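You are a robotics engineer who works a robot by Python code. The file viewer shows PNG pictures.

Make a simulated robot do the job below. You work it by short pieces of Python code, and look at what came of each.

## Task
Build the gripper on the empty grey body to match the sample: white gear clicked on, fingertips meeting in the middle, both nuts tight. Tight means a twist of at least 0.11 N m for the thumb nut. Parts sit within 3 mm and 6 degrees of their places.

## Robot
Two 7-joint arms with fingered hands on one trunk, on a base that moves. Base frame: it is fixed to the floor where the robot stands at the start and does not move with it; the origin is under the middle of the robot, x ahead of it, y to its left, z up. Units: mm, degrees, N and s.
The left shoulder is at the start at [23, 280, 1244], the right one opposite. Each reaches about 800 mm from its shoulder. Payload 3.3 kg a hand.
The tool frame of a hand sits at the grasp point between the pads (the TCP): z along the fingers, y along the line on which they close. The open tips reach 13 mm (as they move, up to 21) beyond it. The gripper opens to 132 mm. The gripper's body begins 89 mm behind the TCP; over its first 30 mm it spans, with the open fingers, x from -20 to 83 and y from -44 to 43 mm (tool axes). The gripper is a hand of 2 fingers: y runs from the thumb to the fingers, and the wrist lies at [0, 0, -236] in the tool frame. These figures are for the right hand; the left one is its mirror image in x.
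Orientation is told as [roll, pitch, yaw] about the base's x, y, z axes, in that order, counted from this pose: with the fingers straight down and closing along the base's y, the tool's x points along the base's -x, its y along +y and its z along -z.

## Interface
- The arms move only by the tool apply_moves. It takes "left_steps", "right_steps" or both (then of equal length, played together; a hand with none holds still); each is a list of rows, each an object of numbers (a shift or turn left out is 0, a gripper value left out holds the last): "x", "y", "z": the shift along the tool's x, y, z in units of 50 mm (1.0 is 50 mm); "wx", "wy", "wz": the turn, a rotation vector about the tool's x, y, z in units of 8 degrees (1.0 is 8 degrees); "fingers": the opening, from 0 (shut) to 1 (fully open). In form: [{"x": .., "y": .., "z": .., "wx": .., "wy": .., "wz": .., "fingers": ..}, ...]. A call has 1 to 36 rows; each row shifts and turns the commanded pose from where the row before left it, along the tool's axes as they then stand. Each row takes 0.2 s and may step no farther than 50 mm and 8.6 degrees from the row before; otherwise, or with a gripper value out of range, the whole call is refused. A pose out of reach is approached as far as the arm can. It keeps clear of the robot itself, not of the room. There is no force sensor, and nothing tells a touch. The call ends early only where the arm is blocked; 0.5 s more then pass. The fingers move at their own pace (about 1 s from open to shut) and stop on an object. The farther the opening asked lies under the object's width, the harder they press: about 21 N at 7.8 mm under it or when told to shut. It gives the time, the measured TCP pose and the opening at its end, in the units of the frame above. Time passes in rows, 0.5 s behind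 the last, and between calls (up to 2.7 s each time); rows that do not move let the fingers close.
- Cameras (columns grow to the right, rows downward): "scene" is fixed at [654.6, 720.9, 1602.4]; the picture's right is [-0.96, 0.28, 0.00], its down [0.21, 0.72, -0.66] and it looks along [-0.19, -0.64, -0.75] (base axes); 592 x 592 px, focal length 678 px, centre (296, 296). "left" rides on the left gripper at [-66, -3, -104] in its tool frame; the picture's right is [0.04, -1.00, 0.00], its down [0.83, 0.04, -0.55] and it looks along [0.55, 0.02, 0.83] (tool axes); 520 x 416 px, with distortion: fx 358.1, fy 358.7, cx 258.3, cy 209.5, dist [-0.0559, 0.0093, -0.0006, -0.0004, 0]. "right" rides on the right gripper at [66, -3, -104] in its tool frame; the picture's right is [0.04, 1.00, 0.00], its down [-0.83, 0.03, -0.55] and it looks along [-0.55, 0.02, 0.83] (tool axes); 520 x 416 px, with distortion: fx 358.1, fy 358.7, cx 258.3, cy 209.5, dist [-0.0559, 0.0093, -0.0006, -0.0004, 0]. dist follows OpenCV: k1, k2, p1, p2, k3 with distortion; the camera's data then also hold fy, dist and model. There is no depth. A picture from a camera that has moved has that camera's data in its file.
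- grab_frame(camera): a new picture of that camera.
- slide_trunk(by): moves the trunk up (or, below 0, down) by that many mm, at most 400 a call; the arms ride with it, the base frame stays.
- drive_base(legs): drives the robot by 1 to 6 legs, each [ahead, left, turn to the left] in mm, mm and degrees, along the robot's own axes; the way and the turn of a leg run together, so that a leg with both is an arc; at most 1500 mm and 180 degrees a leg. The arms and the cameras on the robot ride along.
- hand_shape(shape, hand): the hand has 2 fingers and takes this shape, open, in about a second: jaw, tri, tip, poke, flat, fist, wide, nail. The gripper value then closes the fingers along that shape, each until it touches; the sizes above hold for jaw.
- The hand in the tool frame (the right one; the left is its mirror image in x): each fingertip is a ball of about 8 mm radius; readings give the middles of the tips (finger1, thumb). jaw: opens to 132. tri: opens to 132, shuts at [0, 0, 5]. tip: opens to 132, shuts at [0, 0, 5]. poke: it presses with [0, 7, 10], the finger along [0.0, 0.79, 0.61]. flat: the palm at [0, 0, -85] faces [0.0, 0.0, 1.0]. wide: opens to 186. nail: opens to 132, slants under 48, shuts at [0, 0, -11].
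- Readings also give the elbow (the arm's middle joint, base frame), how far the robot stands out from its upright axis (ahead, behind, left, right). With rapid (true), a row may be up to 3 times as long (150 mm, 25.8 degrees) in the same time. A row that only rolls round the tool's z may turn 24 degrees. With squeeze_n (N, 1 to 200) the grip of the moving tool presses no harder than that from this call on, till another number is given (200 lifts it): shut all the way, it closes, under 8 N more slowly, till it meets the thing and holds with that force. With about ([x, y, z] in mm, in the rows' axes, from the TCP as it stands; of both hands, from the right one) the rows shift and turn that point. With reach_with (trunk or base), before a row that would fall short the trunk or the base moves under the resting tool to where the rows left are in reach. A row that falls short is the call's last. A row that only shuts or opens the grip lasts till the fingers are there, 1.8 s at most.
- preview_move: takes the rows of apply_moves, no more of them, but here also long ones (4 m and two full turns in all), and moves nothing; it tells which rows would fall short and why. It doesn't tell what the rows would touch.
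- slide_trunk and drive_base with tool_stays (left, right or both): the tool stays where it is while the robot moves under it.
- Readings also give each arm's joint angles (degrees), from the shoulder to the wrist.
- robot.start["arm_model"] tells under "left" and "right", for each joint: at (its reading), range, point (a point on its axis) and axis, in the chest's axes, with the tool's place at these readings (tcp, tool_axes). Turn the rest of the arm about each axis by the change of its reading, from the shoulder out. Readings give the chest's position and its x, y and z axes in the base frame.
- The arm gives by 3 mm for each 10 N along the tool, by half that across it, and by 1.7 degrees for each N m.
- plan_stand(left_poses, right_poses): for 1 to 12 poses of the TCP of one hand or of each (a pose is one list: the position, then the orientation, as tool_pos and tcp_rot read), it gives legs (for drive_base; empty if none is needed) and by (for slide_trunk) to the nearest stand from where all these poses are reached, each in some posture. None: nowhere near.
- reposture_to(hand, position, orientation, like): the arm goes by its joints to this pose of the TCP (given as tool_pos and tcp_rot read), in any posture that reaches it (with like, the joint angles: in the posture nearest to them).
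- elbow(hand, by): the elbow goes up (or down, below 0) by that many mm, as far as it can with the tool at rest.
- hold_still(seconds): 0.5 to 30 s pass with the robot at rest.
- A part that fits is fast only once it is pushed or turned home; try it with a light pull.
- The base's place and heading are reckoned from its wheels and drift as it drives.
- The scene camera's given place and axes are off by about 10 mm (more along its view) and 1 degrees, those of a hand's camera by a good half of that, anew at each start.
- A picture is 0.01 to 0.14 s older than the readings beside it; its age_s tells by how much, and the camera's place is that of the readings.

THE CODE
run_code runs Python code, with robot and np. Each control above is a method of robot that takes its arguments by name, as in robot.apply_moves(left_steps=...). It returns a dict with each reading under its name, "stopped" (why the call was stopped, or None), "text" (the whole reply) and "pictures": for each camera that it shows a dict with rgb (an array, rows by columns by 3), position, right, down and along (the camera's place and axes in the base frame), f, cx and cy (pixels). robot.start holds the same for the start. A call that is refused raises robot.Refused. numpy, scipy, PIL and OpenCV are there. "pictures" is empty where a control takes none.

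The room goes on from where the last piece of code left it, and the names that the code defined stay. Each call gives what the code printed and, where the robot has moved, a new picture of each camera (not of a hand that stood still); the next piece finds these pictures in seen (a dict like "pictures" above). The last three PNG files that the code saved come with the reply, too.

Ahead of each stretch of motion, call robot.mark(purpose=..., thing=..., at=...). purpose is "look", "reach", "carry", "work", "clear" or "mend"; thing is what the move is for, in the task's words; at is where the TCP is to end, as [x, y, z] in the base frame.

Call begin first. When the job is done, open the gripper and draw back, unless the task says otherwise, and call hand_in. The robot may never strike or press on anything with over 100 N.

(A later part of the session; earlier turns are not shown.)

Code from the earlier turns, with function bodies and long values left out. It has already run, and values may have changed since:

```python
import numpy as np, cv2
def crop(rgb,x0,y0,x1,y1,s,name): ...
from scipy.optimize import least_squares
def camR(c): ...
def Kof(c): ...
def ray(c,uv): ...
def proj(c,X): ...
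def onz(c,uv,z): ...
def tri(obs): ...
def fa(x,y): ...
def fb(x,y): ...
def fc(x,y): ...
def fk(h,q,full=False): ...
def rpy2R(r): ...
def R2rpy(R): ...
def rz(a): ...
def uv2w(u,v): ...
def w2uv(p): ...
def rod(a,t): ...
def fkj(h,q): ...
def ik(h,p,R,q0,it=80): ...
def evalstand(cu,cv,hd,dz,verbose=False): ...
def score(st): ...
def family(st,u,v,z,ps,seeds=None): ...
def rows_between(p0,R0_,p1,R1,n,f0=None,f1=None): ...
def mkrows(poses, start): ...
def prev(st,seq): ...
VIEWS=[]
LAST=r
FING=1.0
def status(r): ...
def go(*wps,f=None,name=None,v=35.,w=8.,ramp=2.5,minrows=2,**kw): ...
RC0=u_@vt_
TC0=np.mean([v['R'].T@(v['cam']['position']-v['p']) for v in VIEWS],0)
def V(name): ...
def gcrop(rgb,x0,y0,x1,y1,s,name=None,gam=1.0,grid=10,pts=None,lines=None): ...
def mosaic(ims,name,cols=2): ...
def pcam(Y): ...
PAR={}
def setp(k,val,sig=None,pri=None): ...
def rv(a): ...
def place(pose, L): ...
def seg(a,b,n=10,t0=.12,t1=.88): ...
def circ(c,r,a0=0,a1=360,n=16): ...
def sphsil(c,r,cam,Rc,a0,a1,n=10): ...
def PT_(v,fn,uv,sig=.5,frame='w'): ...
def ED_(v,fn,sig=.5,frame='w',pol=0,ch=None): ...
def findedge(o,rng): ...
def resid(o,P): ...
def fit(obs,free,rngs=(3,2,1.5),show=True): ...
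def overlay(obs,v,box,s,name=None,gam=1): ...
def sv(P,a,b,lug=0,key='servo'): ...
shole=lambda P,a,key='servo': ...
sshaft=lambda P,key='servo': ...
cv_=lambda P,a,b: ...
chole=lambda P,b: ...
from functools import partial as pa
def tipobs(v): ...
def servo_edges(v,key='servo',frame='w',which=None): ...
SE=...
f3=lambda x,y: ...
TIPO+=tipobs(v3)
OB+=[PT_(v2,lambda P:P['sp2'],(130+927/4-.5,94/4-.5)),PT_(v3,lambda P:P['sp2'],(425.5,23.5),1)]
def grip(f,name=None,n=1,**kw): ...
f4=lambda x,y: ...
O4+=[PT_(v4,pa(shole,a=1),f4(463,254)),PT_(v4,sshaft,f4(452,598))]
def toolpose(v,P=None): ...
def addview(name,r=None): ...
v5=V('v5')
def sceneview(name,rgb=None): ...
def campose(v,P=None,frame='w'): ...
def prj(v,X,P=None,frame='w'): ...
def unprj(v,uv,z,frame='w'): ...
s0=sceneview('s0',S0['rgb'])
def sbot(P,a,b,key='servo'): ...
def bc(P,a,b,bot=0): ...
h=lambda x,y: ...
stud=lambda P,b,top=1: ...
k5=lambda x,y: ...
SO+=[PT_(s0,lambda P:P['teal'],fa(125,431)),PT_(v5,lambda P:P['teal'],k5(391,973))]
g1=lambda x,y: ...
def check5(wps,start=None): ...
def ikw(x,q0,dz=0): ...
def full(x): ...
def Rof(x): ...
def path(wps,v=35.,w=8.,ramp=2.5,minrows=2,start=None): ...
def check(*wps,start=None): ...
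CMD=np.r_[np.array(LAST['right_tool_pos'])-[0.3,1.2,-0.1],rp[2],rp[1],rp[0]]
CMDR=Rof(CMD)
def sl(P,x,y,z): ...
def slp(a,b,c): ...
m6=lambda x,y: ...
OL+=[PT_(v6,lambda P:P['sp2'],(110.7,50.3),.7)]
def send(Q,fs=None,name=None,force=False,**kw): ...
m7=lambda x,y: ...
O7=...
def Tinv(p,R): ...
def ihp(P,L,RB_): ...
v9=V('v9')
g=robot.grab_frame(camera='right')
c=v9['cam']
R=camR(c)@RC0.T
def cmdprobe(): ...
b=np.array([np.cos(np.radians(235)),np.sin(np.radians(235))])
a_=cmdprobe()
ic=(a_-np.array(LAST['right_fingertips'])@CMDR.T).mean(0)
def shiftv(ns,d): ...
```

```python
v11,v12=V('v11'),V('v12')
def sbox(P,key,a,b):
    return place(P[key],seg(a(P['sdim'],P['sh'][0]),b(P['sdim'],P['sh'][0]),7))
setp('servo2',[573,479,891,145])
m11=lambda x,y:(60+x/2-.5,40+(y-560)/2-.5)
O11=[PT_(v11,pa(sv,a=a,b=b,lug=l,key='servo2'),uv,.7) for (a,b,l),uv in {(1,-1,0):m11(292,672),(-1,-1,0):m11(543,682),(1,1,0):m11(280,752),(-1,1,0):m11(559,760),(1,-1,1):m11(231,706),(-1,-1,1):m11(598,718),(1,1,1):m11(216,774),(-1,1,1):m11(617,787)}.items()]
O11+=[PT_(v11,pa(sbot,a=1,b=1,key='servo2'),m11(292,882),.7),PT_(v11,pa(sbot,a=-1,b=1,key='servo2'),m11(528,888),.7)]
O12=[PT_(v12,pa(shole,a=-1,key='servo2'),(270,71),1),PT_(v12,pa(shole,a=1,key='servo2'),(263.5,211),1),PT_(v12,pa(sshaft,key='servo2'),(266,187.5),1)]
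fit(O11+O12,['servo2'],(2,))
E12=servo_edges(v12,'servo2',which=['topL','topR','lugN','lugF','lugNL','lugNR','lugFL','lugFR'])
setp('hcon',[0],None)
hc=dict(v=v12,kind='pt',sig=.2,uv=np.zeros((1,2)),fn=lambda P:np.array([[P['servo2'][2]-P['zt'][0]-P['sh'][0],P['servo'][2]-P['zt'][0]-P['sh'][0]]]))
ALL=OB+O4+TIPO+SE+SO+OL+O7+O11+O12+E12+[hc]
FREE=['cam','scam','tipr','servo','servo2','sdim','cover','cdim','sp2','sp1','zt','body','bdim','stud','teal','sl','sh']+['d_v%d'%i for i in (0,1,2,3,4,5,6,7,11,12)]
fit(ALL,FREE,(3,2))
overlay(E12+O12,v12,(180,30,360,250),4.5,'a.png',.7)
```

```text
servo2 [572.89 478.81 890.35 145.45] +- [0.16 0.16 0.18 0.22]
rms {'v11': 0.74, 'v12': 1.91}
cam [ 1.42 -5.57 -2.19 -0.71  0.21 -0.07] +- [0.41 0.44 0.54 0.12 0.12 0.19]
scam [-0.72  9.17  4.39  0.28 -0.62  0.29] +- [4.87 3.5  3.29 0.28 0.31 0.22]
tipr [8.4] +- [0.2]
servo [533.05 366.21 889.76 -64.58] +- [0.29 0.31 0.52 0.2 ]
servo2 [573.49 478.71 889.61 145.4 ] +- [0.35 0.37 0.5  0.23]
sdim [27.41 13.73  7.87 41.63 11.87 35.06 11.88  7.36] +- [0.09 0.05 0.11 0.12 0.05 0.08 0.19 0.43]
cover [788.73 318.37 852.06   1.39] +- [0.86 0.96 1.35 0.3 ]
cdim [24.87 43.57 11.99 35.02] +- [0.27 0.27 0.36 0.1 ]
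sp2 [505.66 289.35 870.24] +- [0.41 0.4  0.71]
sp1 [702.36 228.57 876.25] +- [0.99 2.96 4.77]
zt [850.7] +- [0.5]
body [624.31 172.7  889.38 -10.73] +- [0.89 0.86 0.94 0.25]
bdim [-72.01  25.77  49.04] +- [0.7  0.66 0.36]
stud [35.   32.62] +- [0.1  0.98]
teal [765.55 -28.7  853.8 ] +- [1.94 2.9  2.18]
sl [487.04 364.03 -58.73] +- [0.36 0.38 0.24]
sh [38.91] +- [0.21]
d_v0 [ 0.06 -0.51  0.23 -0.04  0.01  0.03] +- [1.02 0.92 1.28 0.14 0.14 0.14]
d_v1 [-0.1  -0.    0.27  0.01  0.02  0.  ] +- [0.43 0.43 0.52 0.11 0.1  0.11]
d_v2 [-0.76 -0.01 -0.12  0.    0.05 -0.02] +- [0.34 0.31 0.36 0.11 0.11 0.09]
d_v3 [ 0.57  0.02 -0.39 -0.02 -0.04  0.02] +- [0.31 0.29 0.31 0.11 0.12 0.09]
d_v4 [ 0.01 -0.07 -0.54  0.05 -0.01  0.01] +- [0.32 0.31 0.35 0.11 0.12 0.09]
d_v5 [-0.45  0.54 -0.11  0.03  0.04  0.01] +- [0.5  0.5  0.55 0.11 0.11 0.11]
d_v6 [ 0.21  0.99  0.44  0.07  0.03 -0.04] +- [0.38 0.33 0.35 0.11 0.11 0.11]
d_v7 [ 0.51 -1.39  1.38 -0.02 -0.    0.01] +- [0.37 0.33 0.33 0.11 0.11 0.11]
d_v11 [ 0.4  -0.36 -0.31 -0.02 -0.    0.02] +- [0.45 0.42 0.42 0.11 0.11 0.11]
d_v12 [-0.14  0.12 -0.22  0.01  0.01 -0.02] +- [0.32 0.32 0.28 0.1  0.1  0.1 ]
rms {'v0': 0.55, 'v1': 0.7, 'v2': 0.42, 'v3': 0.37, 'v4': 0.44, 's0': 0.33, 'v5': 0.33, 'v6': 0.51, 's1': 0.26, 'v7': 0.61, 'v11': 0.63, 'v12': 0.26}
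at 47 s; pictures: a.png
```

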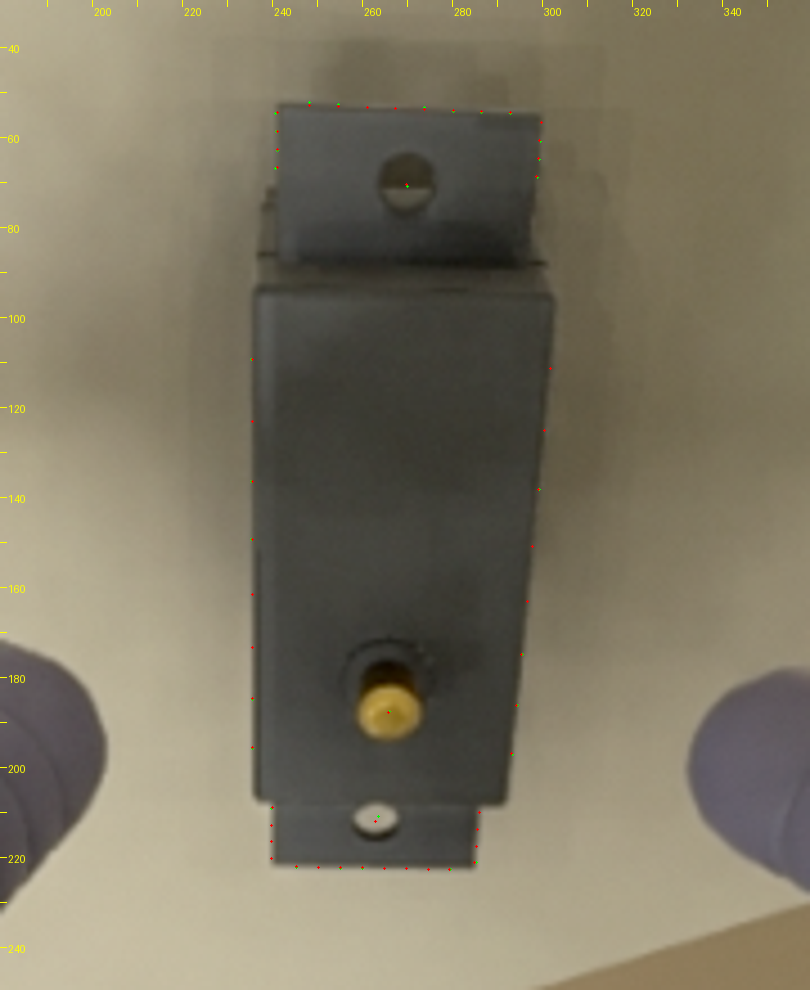

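```python
Q=path([(573.6,478.6,885.3,145.4)],v=14)
r=send(np.vstack([Q,Q[-1:],Q[-1:]]),[FING]*(len(Q)+1)+[0.0],'v13')
robot.mark(purpose='carry',thing='servo',at=[624,173,899])
r=go((574,474,915,145.4),v=12,name='v14')
v13,v14=V('v13'),V('v14')
def servo_ih(v,init=None):
    global RBs
    RBs=np.array([[-1.,0,0],[0,1,0],[0,0,-1]])
    d=PAR['sdim']
    ed=[([d[0],d[1],0],[8,d[1],0]),([-8,d[1],0],[-d[0],d[1],0]),([d[0],-d[1],0],[8,-d[1],0]),([-8,-d[1],0],[-d[0],-d[1],0]),([d[3],d[4],-d[2]],[d[3],-d[4],-d[2]]),([-d[3],d[4],-d[2]],[-d[3],-d[4],-d[2]]),
        ([-d[3],d[4],-d[2]],[-d[0]-4,d[4],-d[2]]),([-d[3],-d[4],-d[2]],[-d[0]-4,-d[4],-d[2]]),([d[3],d[4],-d[2]],[d[3]-6,d[4],-d[2]]),([d[3],-d[4],-d[2]],[d[3]-6,-d[4],-d[2]])]
    E=[ED_(v,pa(ihp,L=seg(a_,b_,6),RB_=RBs),.5,'t') for a_,b_ in ed]
    E+=[ED_(v,pa(ihp,L=circ([-35,0,-d[2]],2.6),RB_=RBs),.5,'t'),ED_(v,pa(ihp,L=circ([d[6],0,d[7]-1],3,-70,70,8),RB_=RBs),.7,'t',ch=[1,0.5,-1])]
    if init is not None: setp('ih',init)
    fit(E,['ih'],(4,3,2));return E
E=servo_ih(v13,[0,0,-4.4,0,0,0]);i1=overlay(E,v13,(180,60,360,300),3,None,.7)
E=servo_ih(v14);i2=overlay(E,v14,(180,60,360,300),3,None,.7)
mosaic([i1,i2],'a.png')
```

```text
t 50.1 pos [576.0, 478.5, 885.2] rot [0.3, -0.1, 145.5] cmd [573.6 478.6 885.3 145.4   0.    0. ] err [ 2.4 -0.1 -0.1] w 24.2 tips [[0.7, 19.8, 5.9], [0.5, -18.7, 3.6]] q [78.8, -10.1, -119.6, 84.8, -61.6, -8.7, -43.9] chest [295.7, 481.1, 1359.1]
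t 51.5 pos [574.1, 473.7, 914.7] rot [0.2, -0.1, 145.6] cmd [574.  474.  915.  145.4   0.    0. ] err [ 0.1 -0.3 -0.3] w 24.3 tips [[0.7, 19.8, 5.9], [0.0, -18.5, 5.0]] q [82.7, -8.3, -116.3, 91.3, -64.8, -7.9, -40.1] chest [295.7, 481.0, 1359.1]
ih [-0.79  0.7  -4.84  0.01  0.45  0.09] +- [0.08 0.04 0.19 0.37 0.19 0.05]
rms {'v13': 0.51}
ih [-0.6   0.96 -5.41  0.76  0.74  0.03] +- [0.09 0.04 0.19 0.38 0.19 0.06]
rms {'v14': 0.6}
at 52 s; pictures: scene, right, a.png
```

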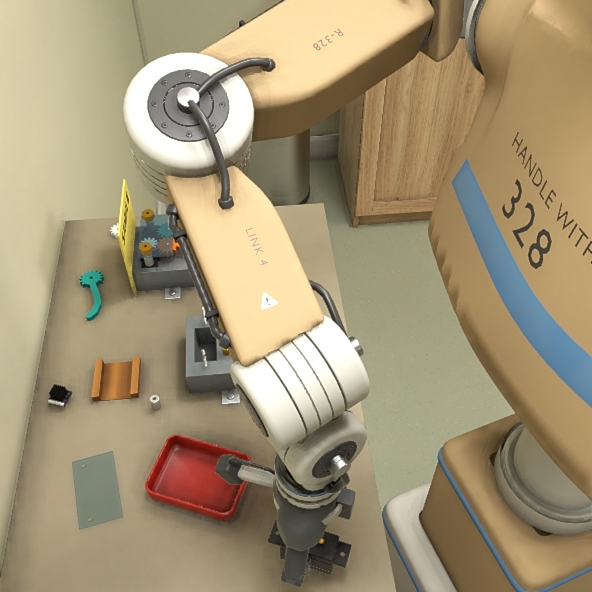

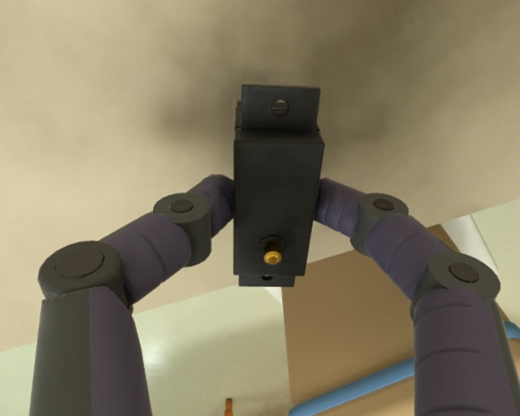

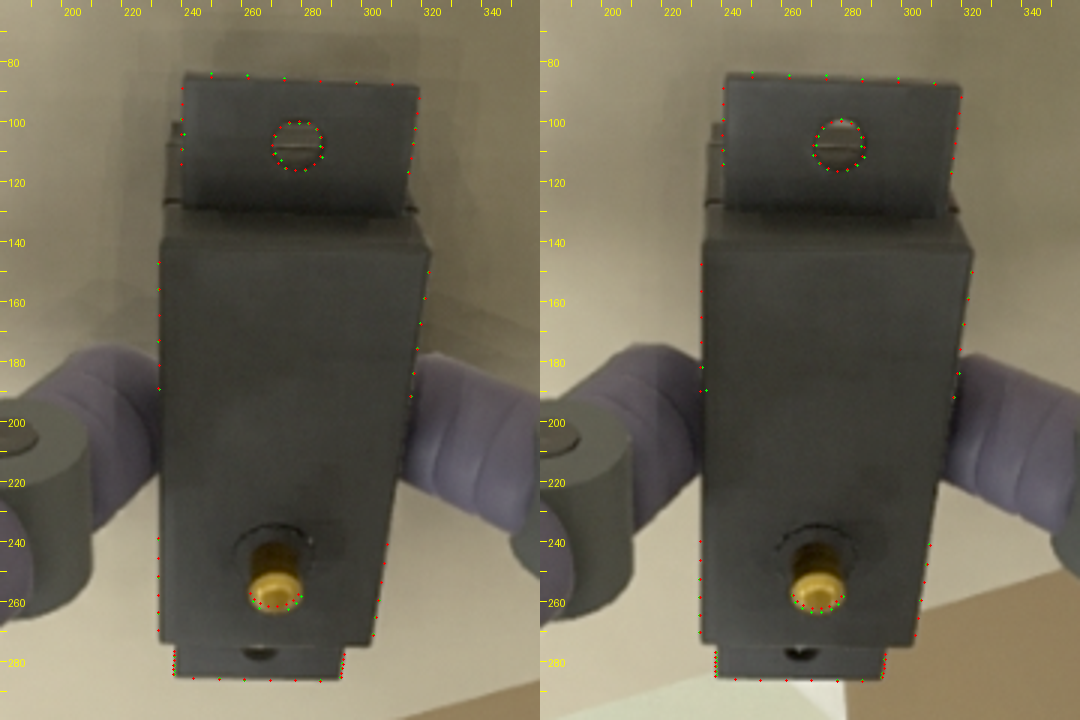

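```python
r=go((580,440,950,138),(624.3,172.7,968,79.3),name='v15')
v15=V('v15')
gcrop(v15['rgb'],130,0,460,330,3.2,'a.png',.8)
```

```text
t 55.0 pos [624.7, 173.8, 968.4] rot [-0.1, 0.1, 79.4] cmd [624.3 172.7 968.   79.3   0.    0. ] err [0.4 1.1 0.4] w 24.8 tips [[0.7, 19.8, 5.9], [0.0, -18.5, 5.0]] q [90.1, 54.3, -113.1, 119.3, -69.7, -11.4, -10.4] chest [295.8, 479.6, 1359.5]
at 55 s; pictures: scene, right, a.png
```

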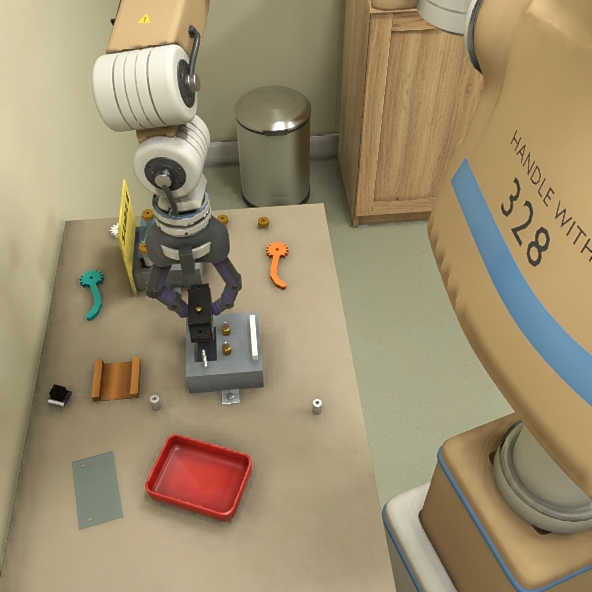

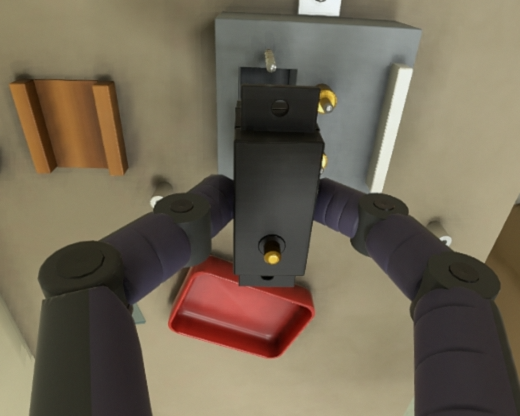

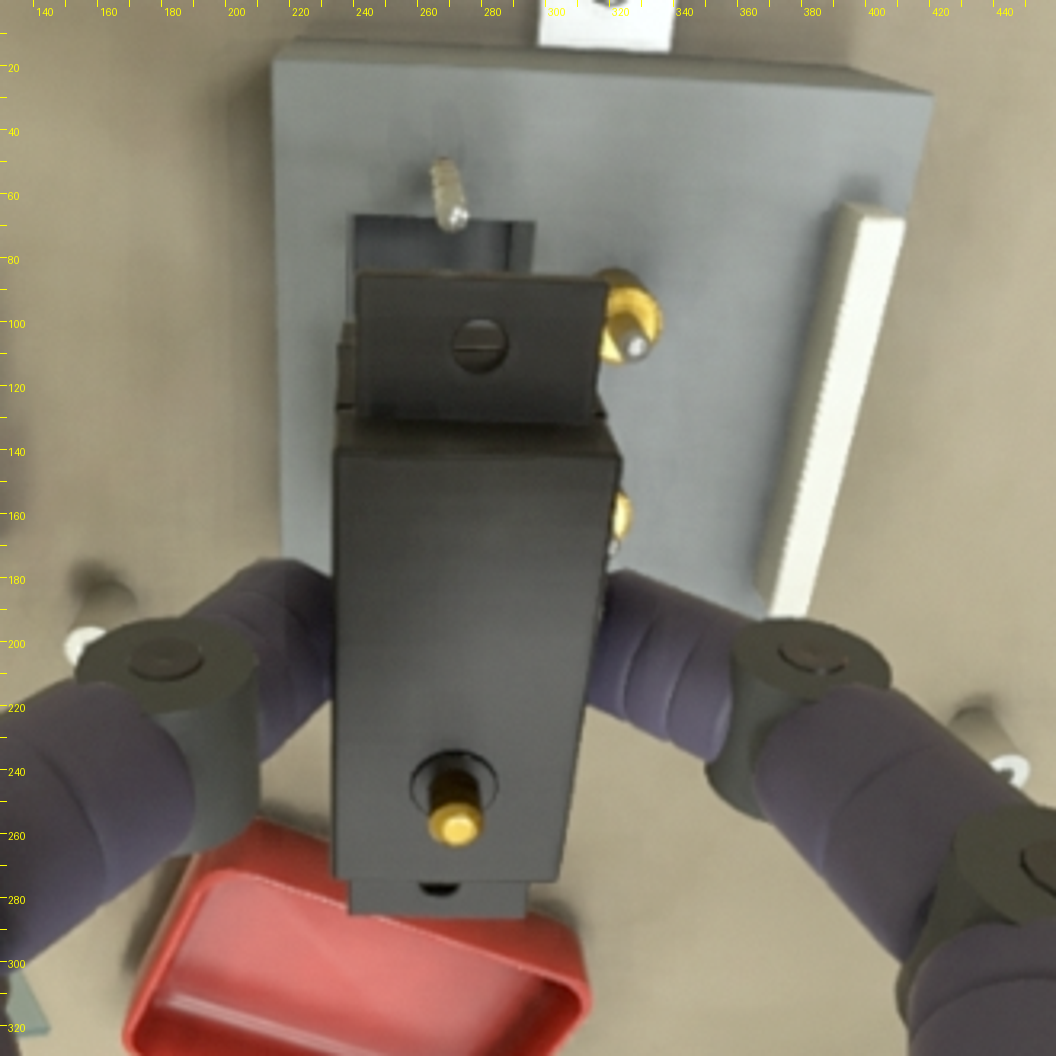

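```python
setp('pock',[14.3,28],[2,2]);setp('pin',[-27,16,15,24,5.2],[3,3,4,4,1]);setp('bar',[-67,-60,34,15],[4,4,4,4])
def B(P,L): return place(P['body'],L)
BE={'u+':lambda P,t0,t1:B(P,seg([P['bdim'][1],-P['bdim'][2],0],[P['bdim'][1],P['bdim'][2],0],8,t0,t1)),
    'u-':lambda P,t0,t1:B(P,seg([P['bdim'][0],-P['bdim'][2],0],[P['bdim'][0],P['bdim'][2],0],8,t0,t1)),
    'v-':lambda P,t0,t1:B(P,seg([P['bdim'][0],-P['bdim'][2],0],[P['bdim'][1],-P['bdim'][2],0],10,t0,t1)),
    'v+':lambda P,t0,t1:B(P,seg([P['bdim'][0],P['bdim'][2],0],[P['bdim'][1],P['bdim'][2],0],10,t0,t1)),
    'pv-':lambda P,t0,t1:B(P,seg([-P['pock'][0],-P['pock'][1],0],[P['pock'][0],-P['pock'][1],0],4,t0,t1)),
    'pu+':lambda P,t0,t1:B(P,seg([P['pock'][0],-P['pock'][1],0],[P['pock'][0],P['pock'][1],0],4,t0,t1)),
    'pu-':lambda P,t0,t1:B(P,seg([-P['pock'][0],-P['pock'][1],0],[-P['pock'][0],P['pock'][1],0],4,t0,t1)),
    'bar0':lambda P,t0,t1:B(P,seg([P['bar'][0],-P['bar'][2],P['bar'][3]],[P['bar'][0],P['bar'][2],P['bar'][3]],8,t0,t1)),
    'bar1':lambda P,t0,t1:B(P,seg([P['bar'][1],-P['bar'][2],P['bar'][3]],[P['bar'][1],P['bar'][2],P['bar'][3]],8,t0,t1))}
def be(v,k,t0=.05,t1=.95,sig=.5): return ED_(v,pa(BE[k],t0=t0,t1=t1),sig)
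pintop=lambda P,b:B(P,[P['pin'][0],b*P['pin'][1],P['pin'][3]])
brasstop=lambda P,b:B(P,[P['pin'][0],b*P['pin'][1],P['pin'][2]])
pockc=lambda P,a,b:B(P,[a*P['pock'][0],b*P['pock'][1],0])
barc=lambda P,a,b,t=1:B(P,[P['bar'][a],b*P['bar'][2],t*P['bar'][3]])
m=lambda x,y:(130+x/3.2-.5,y/3.2-.5)
O15=[PT_(v15,pa(bc,a=1,b=-1),m(272,59)),PT_(v15,pa(bc,a=-1,b=-1),m(935,93)),PT_(v15,pa(bc,a=1,b=-1,bot=1),m(297,38),1),PT_(v15,pa(bc,a=-1,b=-1,bot=1),m(848,66),1),
 PT_(v15,pa(pockc,a=1,b=-1),m(353,214)),PT_(v15,pa(pockc,a=-1,b=-1),m(536,222)),PT_(v15,pa(stud,b=-1),m(454,217),.7),PT_(v15,pa(stud,b=-1,top=0),m(444,170),1),PT_(v15,pa(pintop,b=-1),m(636,346),.7),PT_(v15,pa(brasstop,b=-1),m(625,324),1),
 PT_(v15,pa(barc,a=1,b=-1),m(862,216)),PT_(v15,pa(barc,a=0,b=-1),m(906,218)),PT_(v15,pa(barc,a=1,b=-1,t=0),m(840,202),1),
 PT_(v15,lambda P:P['sp1'],m(89,650),1.5),PT_(v15,lambda P:P['sp2'],m(1006,772),1)]
SO2=[PT_(s0,pa(pockc,a=a,b=b),uv) for (a,b),uv in {(1,-1):h(221,299),(-1,-1):h(416,287),(-1,1):h(423,591),(1,1):h(220,606)}.items()]
SO2+=[PT_(s0,pa(pintop,b=-1),h(495,246),1),PT_(s0,pa(pintop,b=1),h(503,423),1),PT_(s0,pa(brasstop,b=-1),h(501,296),1),PT_(s0,pa(brasstop,b=1),h(510,470),1),
  PT_(s0,pa(barc,a=1,b=-1),h(716,181),.7),PT_(s0,pa(barc,a=0,b=-1),h(768,178),.7),PT_(s0,pa(barc,a=1,b=1),h(738,545),.7),PT_(s0,pa(barc,a=0,b=1),h(790,541),.7)]
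SO2+=[PT_(v5,pa(barc,a=a,b=b),uv,.7) for (a,b),uv in {(0,1):k5(388,197),(1,1):k5(410,227),(0,-1):k5(109,379),(1,-1):k5(135,405)}.items()]
FREE+=['pock','pin','bar','d_v15']
fit(ALL+O15+SO2,FREE,(2,),show=False)
E15=[be(v15,'u+',.05,.7),be(v15,'v-'),be(v15,'bar0',.05,.85),be(v15,'bar1',.05,.85),be(v15,'pv-',.1,.4),be(v15,'pu+',.02,.1),be(v15,'u-',.02,.15)]
E5=[be(v5,'u-'),be(v5,'v+',.05,.45),be(v5,'v-',.05,.35),be(v5,'bar0'),be(v5,'bar1')]
ALL+=O15+SO2+E15+E5
fit(ALL,FREE,(2,1.5))
overlay(O15+E15,v15,(130,0,460,260),3.2,'a.png',.8)
E=servo_ih(v15)
```

```text
cam [ 1.28 -5.04 -2.24 -0.61  0.21  0.23] +- [0.38 0.35 0.55 0.1  0.11 0.14]
scam [ 0.81 10.24  4.69  0.19 -0.65  0.04] +- [4.4  2.81 3.12 0.24 0.28 0.16]
tipr [8.45] +- [0.2]
servo [533.16 366.29 889.61 -64.87] +- [0.28 0.31 0.52 0.15]
servo2 [573.38 478.87 889.43 145.09] +- [0.35 0.37 0.49 0.19]
sdim [27.44 13.74  7.88 41.67 11.89 35.07 11.89  7.39] +- [0.08 0.05 0.11 0.11 0.05 0.08 0.19 0.43]
cover [788.99 316.97 851.78   1.11] +- [0.72 0.76 1.23 0.27]
cdim [24.94 43.68 12.01 35.03] +- [0.26 0.26 0.36 0.1 ]
sp2 [505.37 289.45 869.9 ] +- [0.35 0.39 0.69]
sp1 [703.32 222.89 868.32] +- [0.67 0.82 1.33]
zt [850.47] +- [0.5]
body [623.65 171.2  888.49 -11.  ] +- [0.36 0.35 0.61 0.15]
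bdim [-72.33  26.03  49.56] +- [0.25 0.17 0.14]
stud [35.03 32.46] +- [0.1  0.72]
teal [764.43 -31.17 853.19] +- [1.41 2.46 2.02]
sl [487.12 364.3  -59.04] +- [0.36 0.37 0.2 ]
sh [38.96] +- [0.2]
d_v0 [ 0.05 -0.61  0.96 -0.06  0.    0.03] +- [0.98 0.91 1.21 0.13 0.14 0.14]
d_v1 [-0.21 -0.23  0.25 -0.02  0.04 -0.02] +- [0.42 0.42 0.5  0.11 0.1  0.1 ]
d_v2 [-0.73 -0.15 -0.12 -0.01  0.05 -0.01] +- [0.32 0.31 0.36 0.11 0.11 0.09]
d_v3 [ 0.73 -0.15 -0.43 -0.03 -0.04  0.03] +- [0.3  0.28 0.31 0.11 0.12 0.09]
d_v4 [ 0.2  -0.2  -0.62  0.04 -0.01  0.01] +- [0.31 0.3  0.34 0.11 0.12 0.09]
d_v5 [-0.81  0.1  -0.26  0.01  0.06  0.06] +- [0.39 0.44 0.48 0.11 0.11 0.09]
d_v6 [ 0.06  1.09  0.33  0.08  0.04 -0.04] +- [0.37 0.33 0.35 0.11 0.11 0.11]
d_v7 [ 0.43 -1.36  1.21 -0.02 -0.01  0.01] +- [0.37 0.33 0.32 0.11 0.11 0.11]
d_v11 [ 0.28 -0.25 -0.26 -0.03 -0.02  0.02] +- [0.44 0.42 0.42 0.11 0.11 0.11]
d_v12 [-0.1   0.08 -0.24  0.01  0.01 -0.02] +- [0.32 0.32 0.28 0.1  0.1  0.1 ]
pock [14.16 28.39] +- [0.14 0.16]
pin [-27.79  16.35  11.6   22.36   5.2 ] +- [0.34 0.38 1.21 1.1  1.  ]
bar [-67.47 -60.59  33.91  12.02] +- [0.24 0.23 0.18 0.23]
d_v15 [ 0.11  0.33  0.16  0.04 -0.   -0.05] +- [0.32 0.33 0.32 0.09 0.09 0.08]
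rms {'v0': 0.52, 'v1': 0.59, 'v2': 0.4, 'v3': 0.29, 'v4': 0.42, 's0': 0.33, 'v5': 0.32, 'v6': 0.52, 's1': 0.25, 'v7': 0.61, 'v11': 0.6, 'v12': 0.26, 'v15': 0.5}
ih [-0.73  0.92 -5.38  0.88  0.62  0.36] +- [0.08 0.05 0.18 0.4  0.19 0.06]
rms {'v15': 0.51}
at 55 s; pictures: a.png
```

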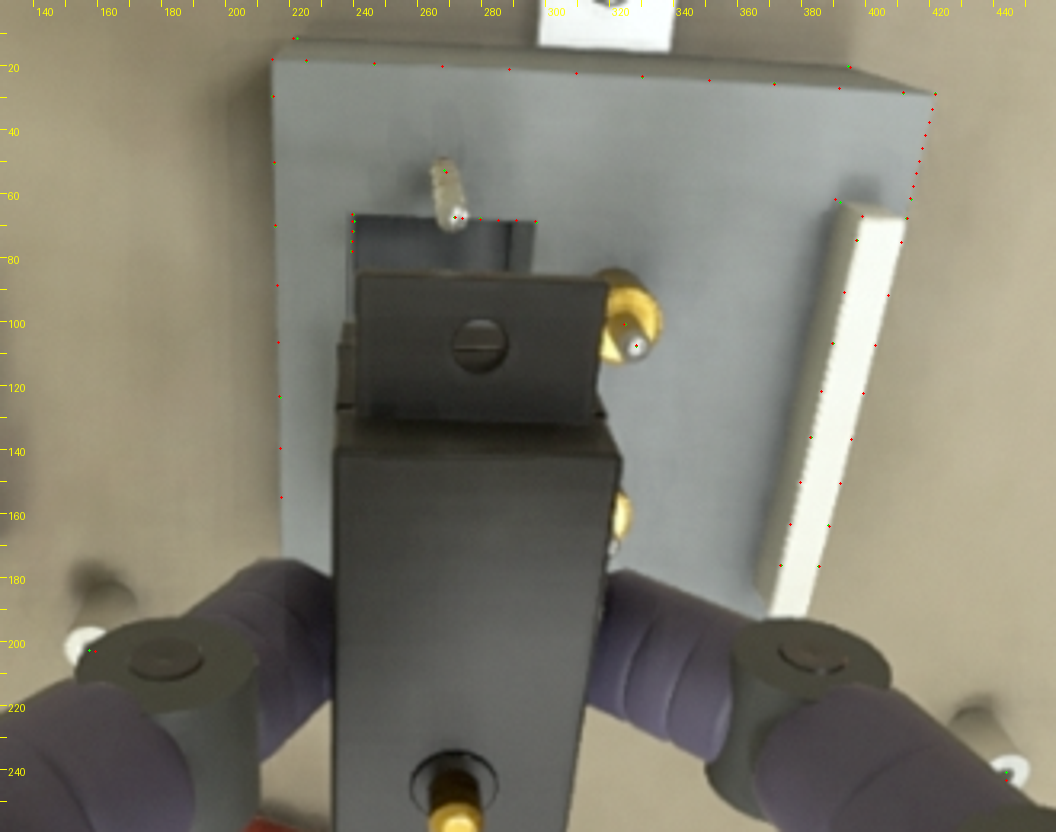

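```python
def align(toolpts,worldpts,z,d=None,pitch=0,roll=0,yaw0=None):
    # TCP pose (x,y,z,yaw) that puts the tool points over the world points
    toolpts=np.atleast_2d(toolpts);worldpts=np.atleast_2d(worldpts)
    def f(x):
        yw=x[2] if len(toolpts)>1 else yaw0
        return ((toolpts@Rof((0,0,0,yw,pitch,roll)).T)[:,:2]+x[:2]-worldpts[:,:2]).ravel()
    s=least_squares(f,[CMD[0],CMD[1],CMD[3] if yaw0 is None else yaw0]).x
    out=np.array([s[0],s[1],z,s[2] if len(toolpts)>1 else yaw0,pitch,roll])
    if d is not None: out[:2]-=d[:2];out[3]-=d[5]
    return out
hol=ihp(PAR,[[-35,0,-9],[35,0,-9]],RBs);st_=np.vstack([stud(PAR,-1),stud(PAR,1)])
T=align(hol,st_,930,PAR['d_v15']);print(hol,T)
r=go(T,v=14,name='v16');v16=V('v16')
E16=[be(v16,'u+',.05,.45),be(v16,'v-'),be(v16,'bar0',.05,.6),be(v16,'bar1',.05,.6),be(v16,'u-',.02,.1)]
fit(E16,['d_v16'],(4,3,2))
E=servo_ih(v16)
overlay(E16+E,v16,(130,0,480,300),3,'a.png',.7)
gcrop(v16['rgb'],230,50,330,140,10,'b.png',.6,pts=[(prj(v16,circ(stud(PAR,-1)[0],2)),(255,0,0)),(prj(v16,circ(stud(PAR,-1,0)[0],2)),(255,0,0))])
```

```text
[[ 34.37   1.     3.24]
 [-35.62   0.56   3.99]] [624.19 170.11 930.    79.42   0.     0.  ]
t 56.6 pos [626.2, 169.6, 930.7] rot [-0.2, 0.1, 79.3] cmd [624.19 170.11 930.    79.42   0.     0.  ] err [ 2.01 -0.51  0.7 ] w 24.8 tips [[0.7, 19.8, 5.9], [0.0, -18.5, 5.0]] q [85.8, 52.7, -116.5, 114.0, -63.3, -14.5, -15.0] chest [296.2, 478.7, 1357.7]
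d_v16 [ 1.14 -0.14  0.32 -0.03 -0.04 -0.  ] +- [0.1  0.1  0.15 0.09 0.09 0.07]
rms {'v16': 0.28}
ih [-0.78  0.89 -5.37  0.49  0.77  0.35] +- [0.09 0.04 0.19 0.37 0.19 0.05]
rms {'v16': 0.53}
at 57 s; pictures: scene, right, a.png, b.png
```

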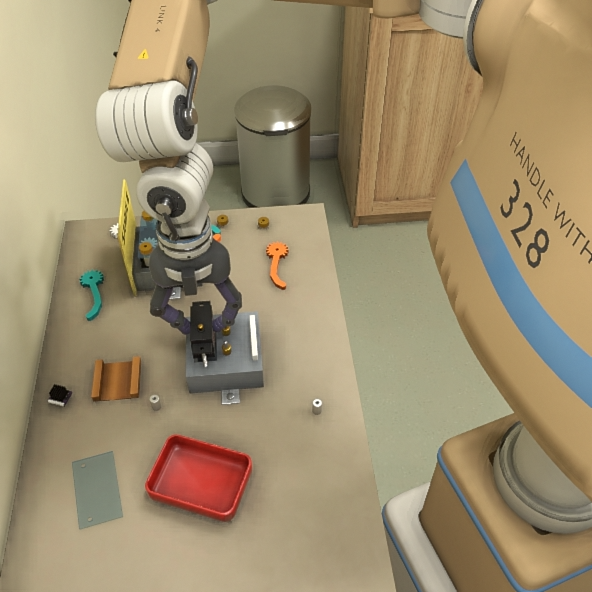

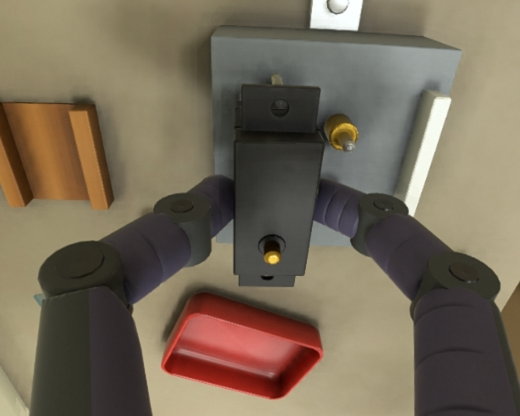

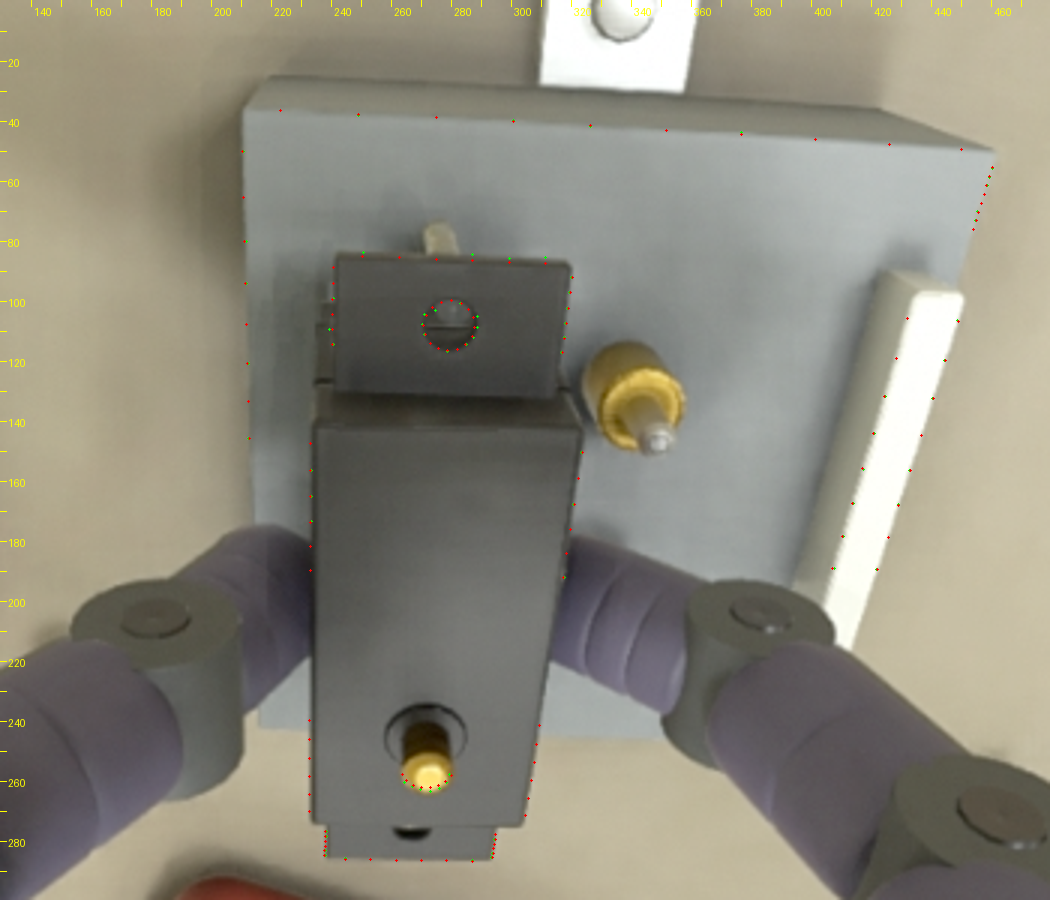

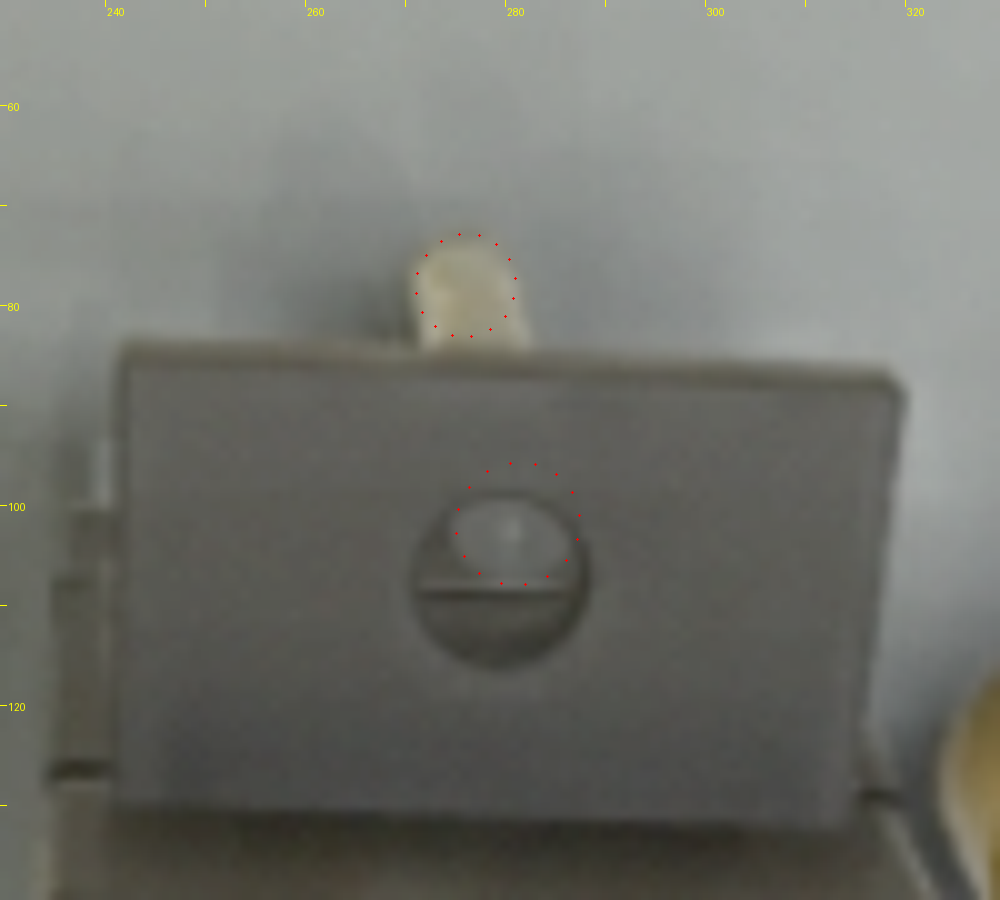

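```python
m=lambda x,y:(130+x/3-.5,y/3-.5)
E16+=[be(v16,'v+',.38,.55),be(v16,'v+',.9,.98)]
O16=[PT_(v16,pa(pintop,b=-1),m(657,440),.7),PT_(v16,pa(brasstop,b=-1),m(641,409),1),PT_(v16,pa(stud,b=-1),(280.3,102.3),.7),PT_(v16,pa(bc,a=1,b=-1,bot=1),m(267,77),1),PT_(v16,pa(bc,a=-1,b=-1,bot=1),m(881,108),1)]
ALL+=E16+O16;FREE+=['d_v16']
fit(ALL,FREE,(2,),show=False)
for k in ['cam','body','bdim','stud','pin','d_v15','d_v16','zt']: print(k,PAR[k])
E=servo_ih(v16)
hol=ihp(PAR,[[-35,0,-9],[35,0,-9]],RBs);st_=np.vstack([stud(PAR,-1),stud(PAR,1)])
T=align(hol,st_,923,PAR['d_v16']);print(hol,T)
r=go(np.r_[T[:2],928,T[3:]],T,v=3,ramp=1,name='v17');v17=V('v17')
E17=[be(v17,'u+',.05,.4),be(v17,'v-'),be(v17,'bar0',.05,.55),be(v17,'bar1',.05,.55),be(v17,'u-',.02,.1),be(v17,'v+',.38,.55)]
fit(E17,['d_v17'],(4,3,2))
E=servo_ih(v17)
gcrop(v17['rgb'],230,50,330,140,10,'b.png',.6,pts=[(prj(v17,circ(stud(PAR,-1)[0],2)),(255,0,0)),(prj(v17,circ(stud(PAR,-1,0)[0],2)),(255,0,0))])
```

```text
cam [ 1.43 -4.95 -2.27 -0.62  0.19  0.33]
body [623.17 171.16 888.54 -11.08]
bdim [-72.35  25.9   49.52]
stud [35.02 32.49]
pin [-27.8   16.33  11.68  22.1    5.2 ]
d_v15 [-0.33  0.41  0.02  0.05  0.04 -0.05]
d_v16 [ 0.63 -0.06  0.21  0.01 -0.03 -0.03]
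zt [850.44]
ih [-0.67  0.88 -5.4   0.48  0.77  0.44] +- [0.09 0.04 0.19 0.37 0.19 0.05]
rms {'v16': 0.51}
[[ 34.44   1.08   3.13]
 [-35.55   0.53   4.06]] [623.23 170.53 923.    79.4    0.     0.  ]
t 57.6 pos [625.7, 172.0, 923.7] rot [-0.1, 0.1, 79.4] cmd [623.23 170.53 923.    79.4    0.     0.  ] err [2.47 1.47 0.7 ] w 24.8 tips [[0.7, 19.8, 5.9], [0.0, -18.5, 5.0]] q [84.7, 52.5, -116.7, 113.4, -62.3, -15.3, -15.4] chest [296.3, 478.4, 1357.7]
d_v17 [ 0.14  0.14  0.63  0.06  0.   -0.04] +- [0.09 0.08 0.12 0.08 0.09 0.07]
rms {'v17': 0.25}
ih [-0.51  0.77 -5.47  0.46  0.69  0.44] +- [0.09 0.04 0.2  0.38 0.2  0.06]
rms {'v17': 0.58}
at 58 s; pictures: scene, right, b.png
```

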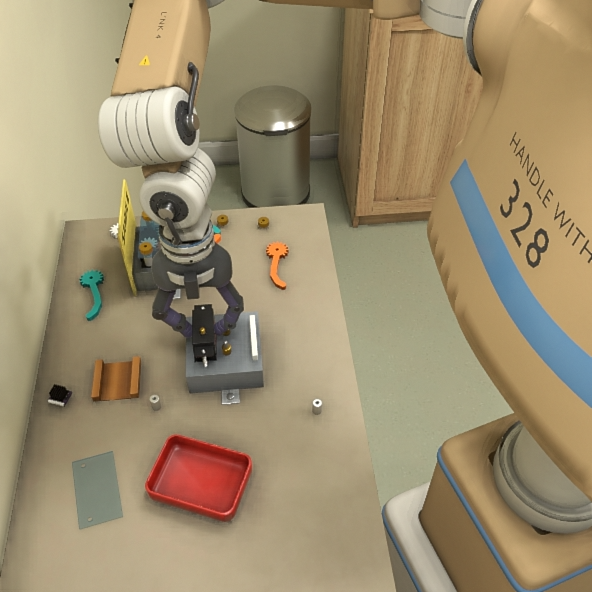

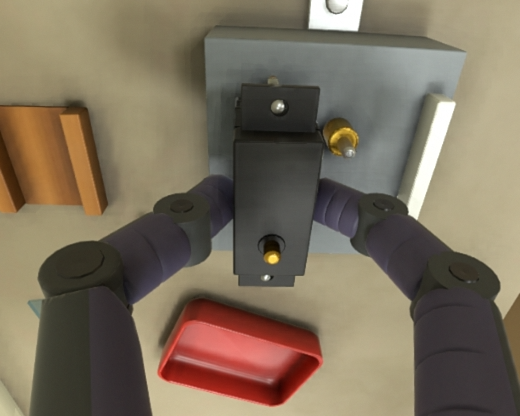

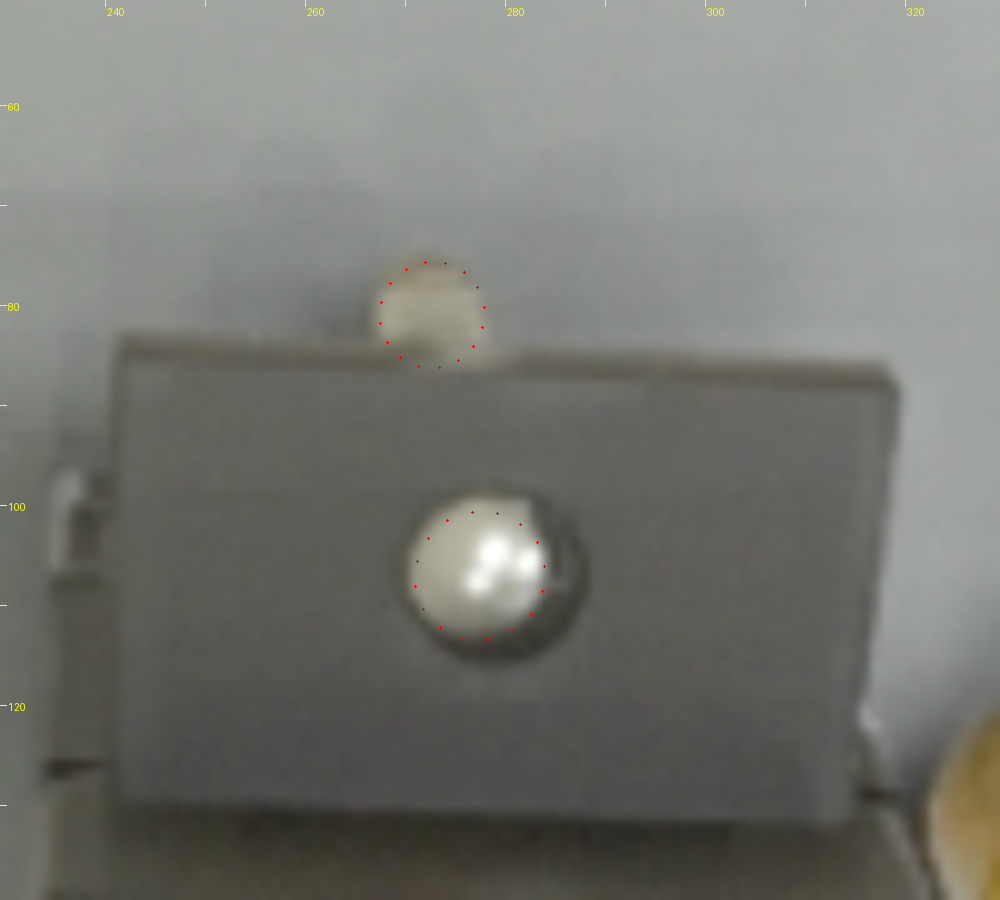

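```python
T=CMD.copy();T[0]+=0.4;T[2]=915
r=go(np.r_[T[:2],921.5,T[3:]],T,v=3,ramp=1,name='v18');v18=V('v18')
def bodyfix(v,spec):
    E=[be(v,*s) for s in spec];fit(E,['d_'+v['name']],(5,3,2));return E
E18=bodyfix(v18,[('u+',.05,.4),('v-',),('bar0',.05,.5),('bar1',.05,.5),('u-',.02,.1),('v+',.38,.5)])
E=servo_ih(v18)
if abs(PAR['ih'][2]+5.4)<.8 and PAR['d_v18'][2]<1.3:
    T[2]=902
    r=go(T,v=5,ramp=1,name='v19');v19=V('v19')
    E19=bodyfix(v19,[('u+',.05,.35),('v-',),('bar0',.05,.45),('bar1',.05,.45),('u-',.02,.1),('v+',.38,.5)])
    E=servo_ih(v19)
```

```text
t 58.6 pos [625.0, 171.9, 916.4] rot [-0.1, 0.2, 79.4] cmd [623.63 170.53 915.    79.4    0.     0.  ] err [1.37 1.37 1.4 ] w 24.8 tips [[0.7, 19.8, 5.9], [0.0, -18.5, 5.0]] q [83.4, 51.9, -116.9, 112.1, -61.2, -15.9, -16.3] chest [296.2, 478.6, 1357.7]
d_v18 [ 0.13  0.35  0.65 -0.    0.01  0.  ] +- [0.08 0.07 0.11 0.08 0.09 0.07]
rms {'v18': 0.24}
ih [-0.26  0.83 -5.69  0.8   0.87  0.48] +- [0.09 0.04 0.19 0.37 0.2  0.06]
rms {'v18': 0.53}
t 59.7 pos [625.0, 171.9, 903.6] rot [-0.2, 0.1, 79.4] cmd [623.63 170.53 902.    79.4    0.     0.  ] err [1.37 1.37 1.6 ] w 24.8 tips [[0.3, 18.9, 3.3], [-0.8, -19.4, 3.6]] q [81.3, 51.4, -117.2, 110.3, -59.3, -16.8, -17.8] chest [296.4, 478.7, 1357.8]
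d_v19 [-0.41  0.29  1.22 -0.    0.04  0.02] +- [0.07 0.07 0.1  0.08 0.09 0.06]
rms {'v19': 0.32}
ih [-0.36  0.51 -5.14  0.25  0.27  0.6 ] +- [0.09 0.05 0.23 0.41 0.23 0.06]
rms {'v19': 0.59}
at 60 s; pictures: scene, right
```

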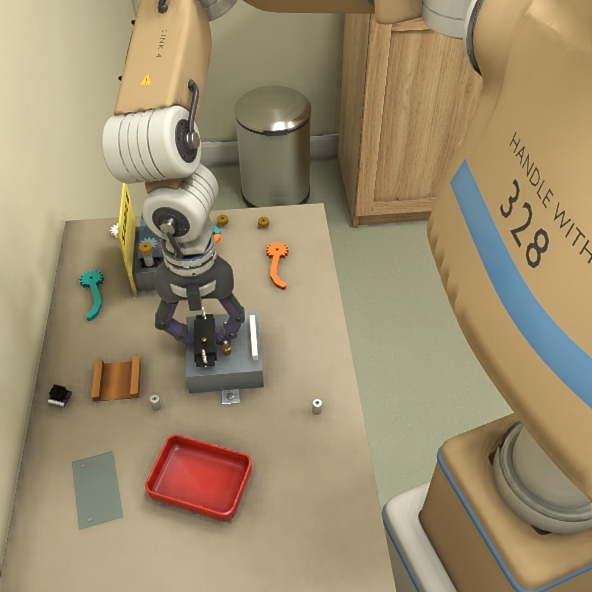

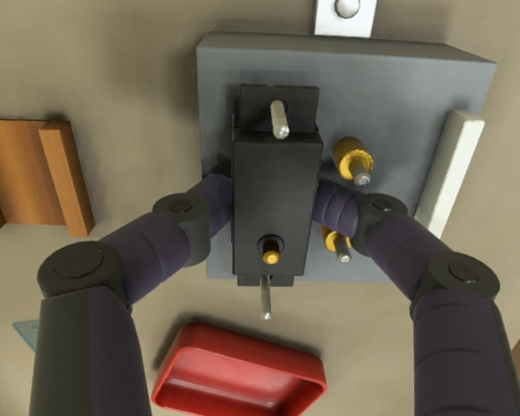

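```python
T=CMD.copy();T[2]=900.8
r=send(np.array([T,T,T]),[0,0.27,0.27],'v20',quiet=True)
robot.mark(purpose='clear',thing='servo',at=[623.6,170.5,945])
T[2]=945
r=go(T,v=20,name='v21');v21=V('v21')
E21=bodyfix(v21,[('u+',.05,.5),('v-',),('bar0',.05,.65),('bar1',.05,.65),('u-',.02,.1)])
setp('servo3',[623.2,171.2,899.4,78.9])
Es=[ED_(v21,pa(lambda P,a,b:place(P['servo3'],seg(a,b,7)),a=a_,b=b_)) for a_,b_ in [([-41.6,11.9,-7.9],[-41.6,-11.9,-7.9]),([27.4,13.7,0],[-27.4,13.7,0]),([27.4,-13.7,0],[-27.4,-13.7,0]),([27.4,13.7,0],[27.4,-13.7,0]),([-41.6,11.9,-7.9],[-30,11.9,-7.9]),([-41.6,-11.9,-7.9],[-30,-11.9,-7.9])]]
fit(Es,['servo3'],(3,2))
overlay(Es+E21,v21,(170,10,450,260),4,'a.png',.7)
```

```text
t 62.7 pos [623.4, 169.0, 946.2] rot [0.0, 0.1, 79.4] cmd [623.63 170.53 945.    79.4    0.     0.  ] err [-0.23 -1.53  1.2 ] w 35.5 tips [[0.1, 26.2, 5.8], [0.6, -26.9, 5.1]] q [87.4, 54.2, -114.7, 116.5, -66.2, -13.4, -13.6] chest [296.1, 478.7, 1357.8]
d_v21 [-0.89 -1.17  0.63 -0.09  0.11  0.01] +- [0.12 0.11 0.16 0.09 0.09 0.07]
rms {'v21': 0.19}
servo3 [622.82 170.73 899.58  79.54] +- [0.09 0.12 0.3  0.17]
rms {'v21': 0.54}
at 63 s; pictures: scene, right, a.png
```

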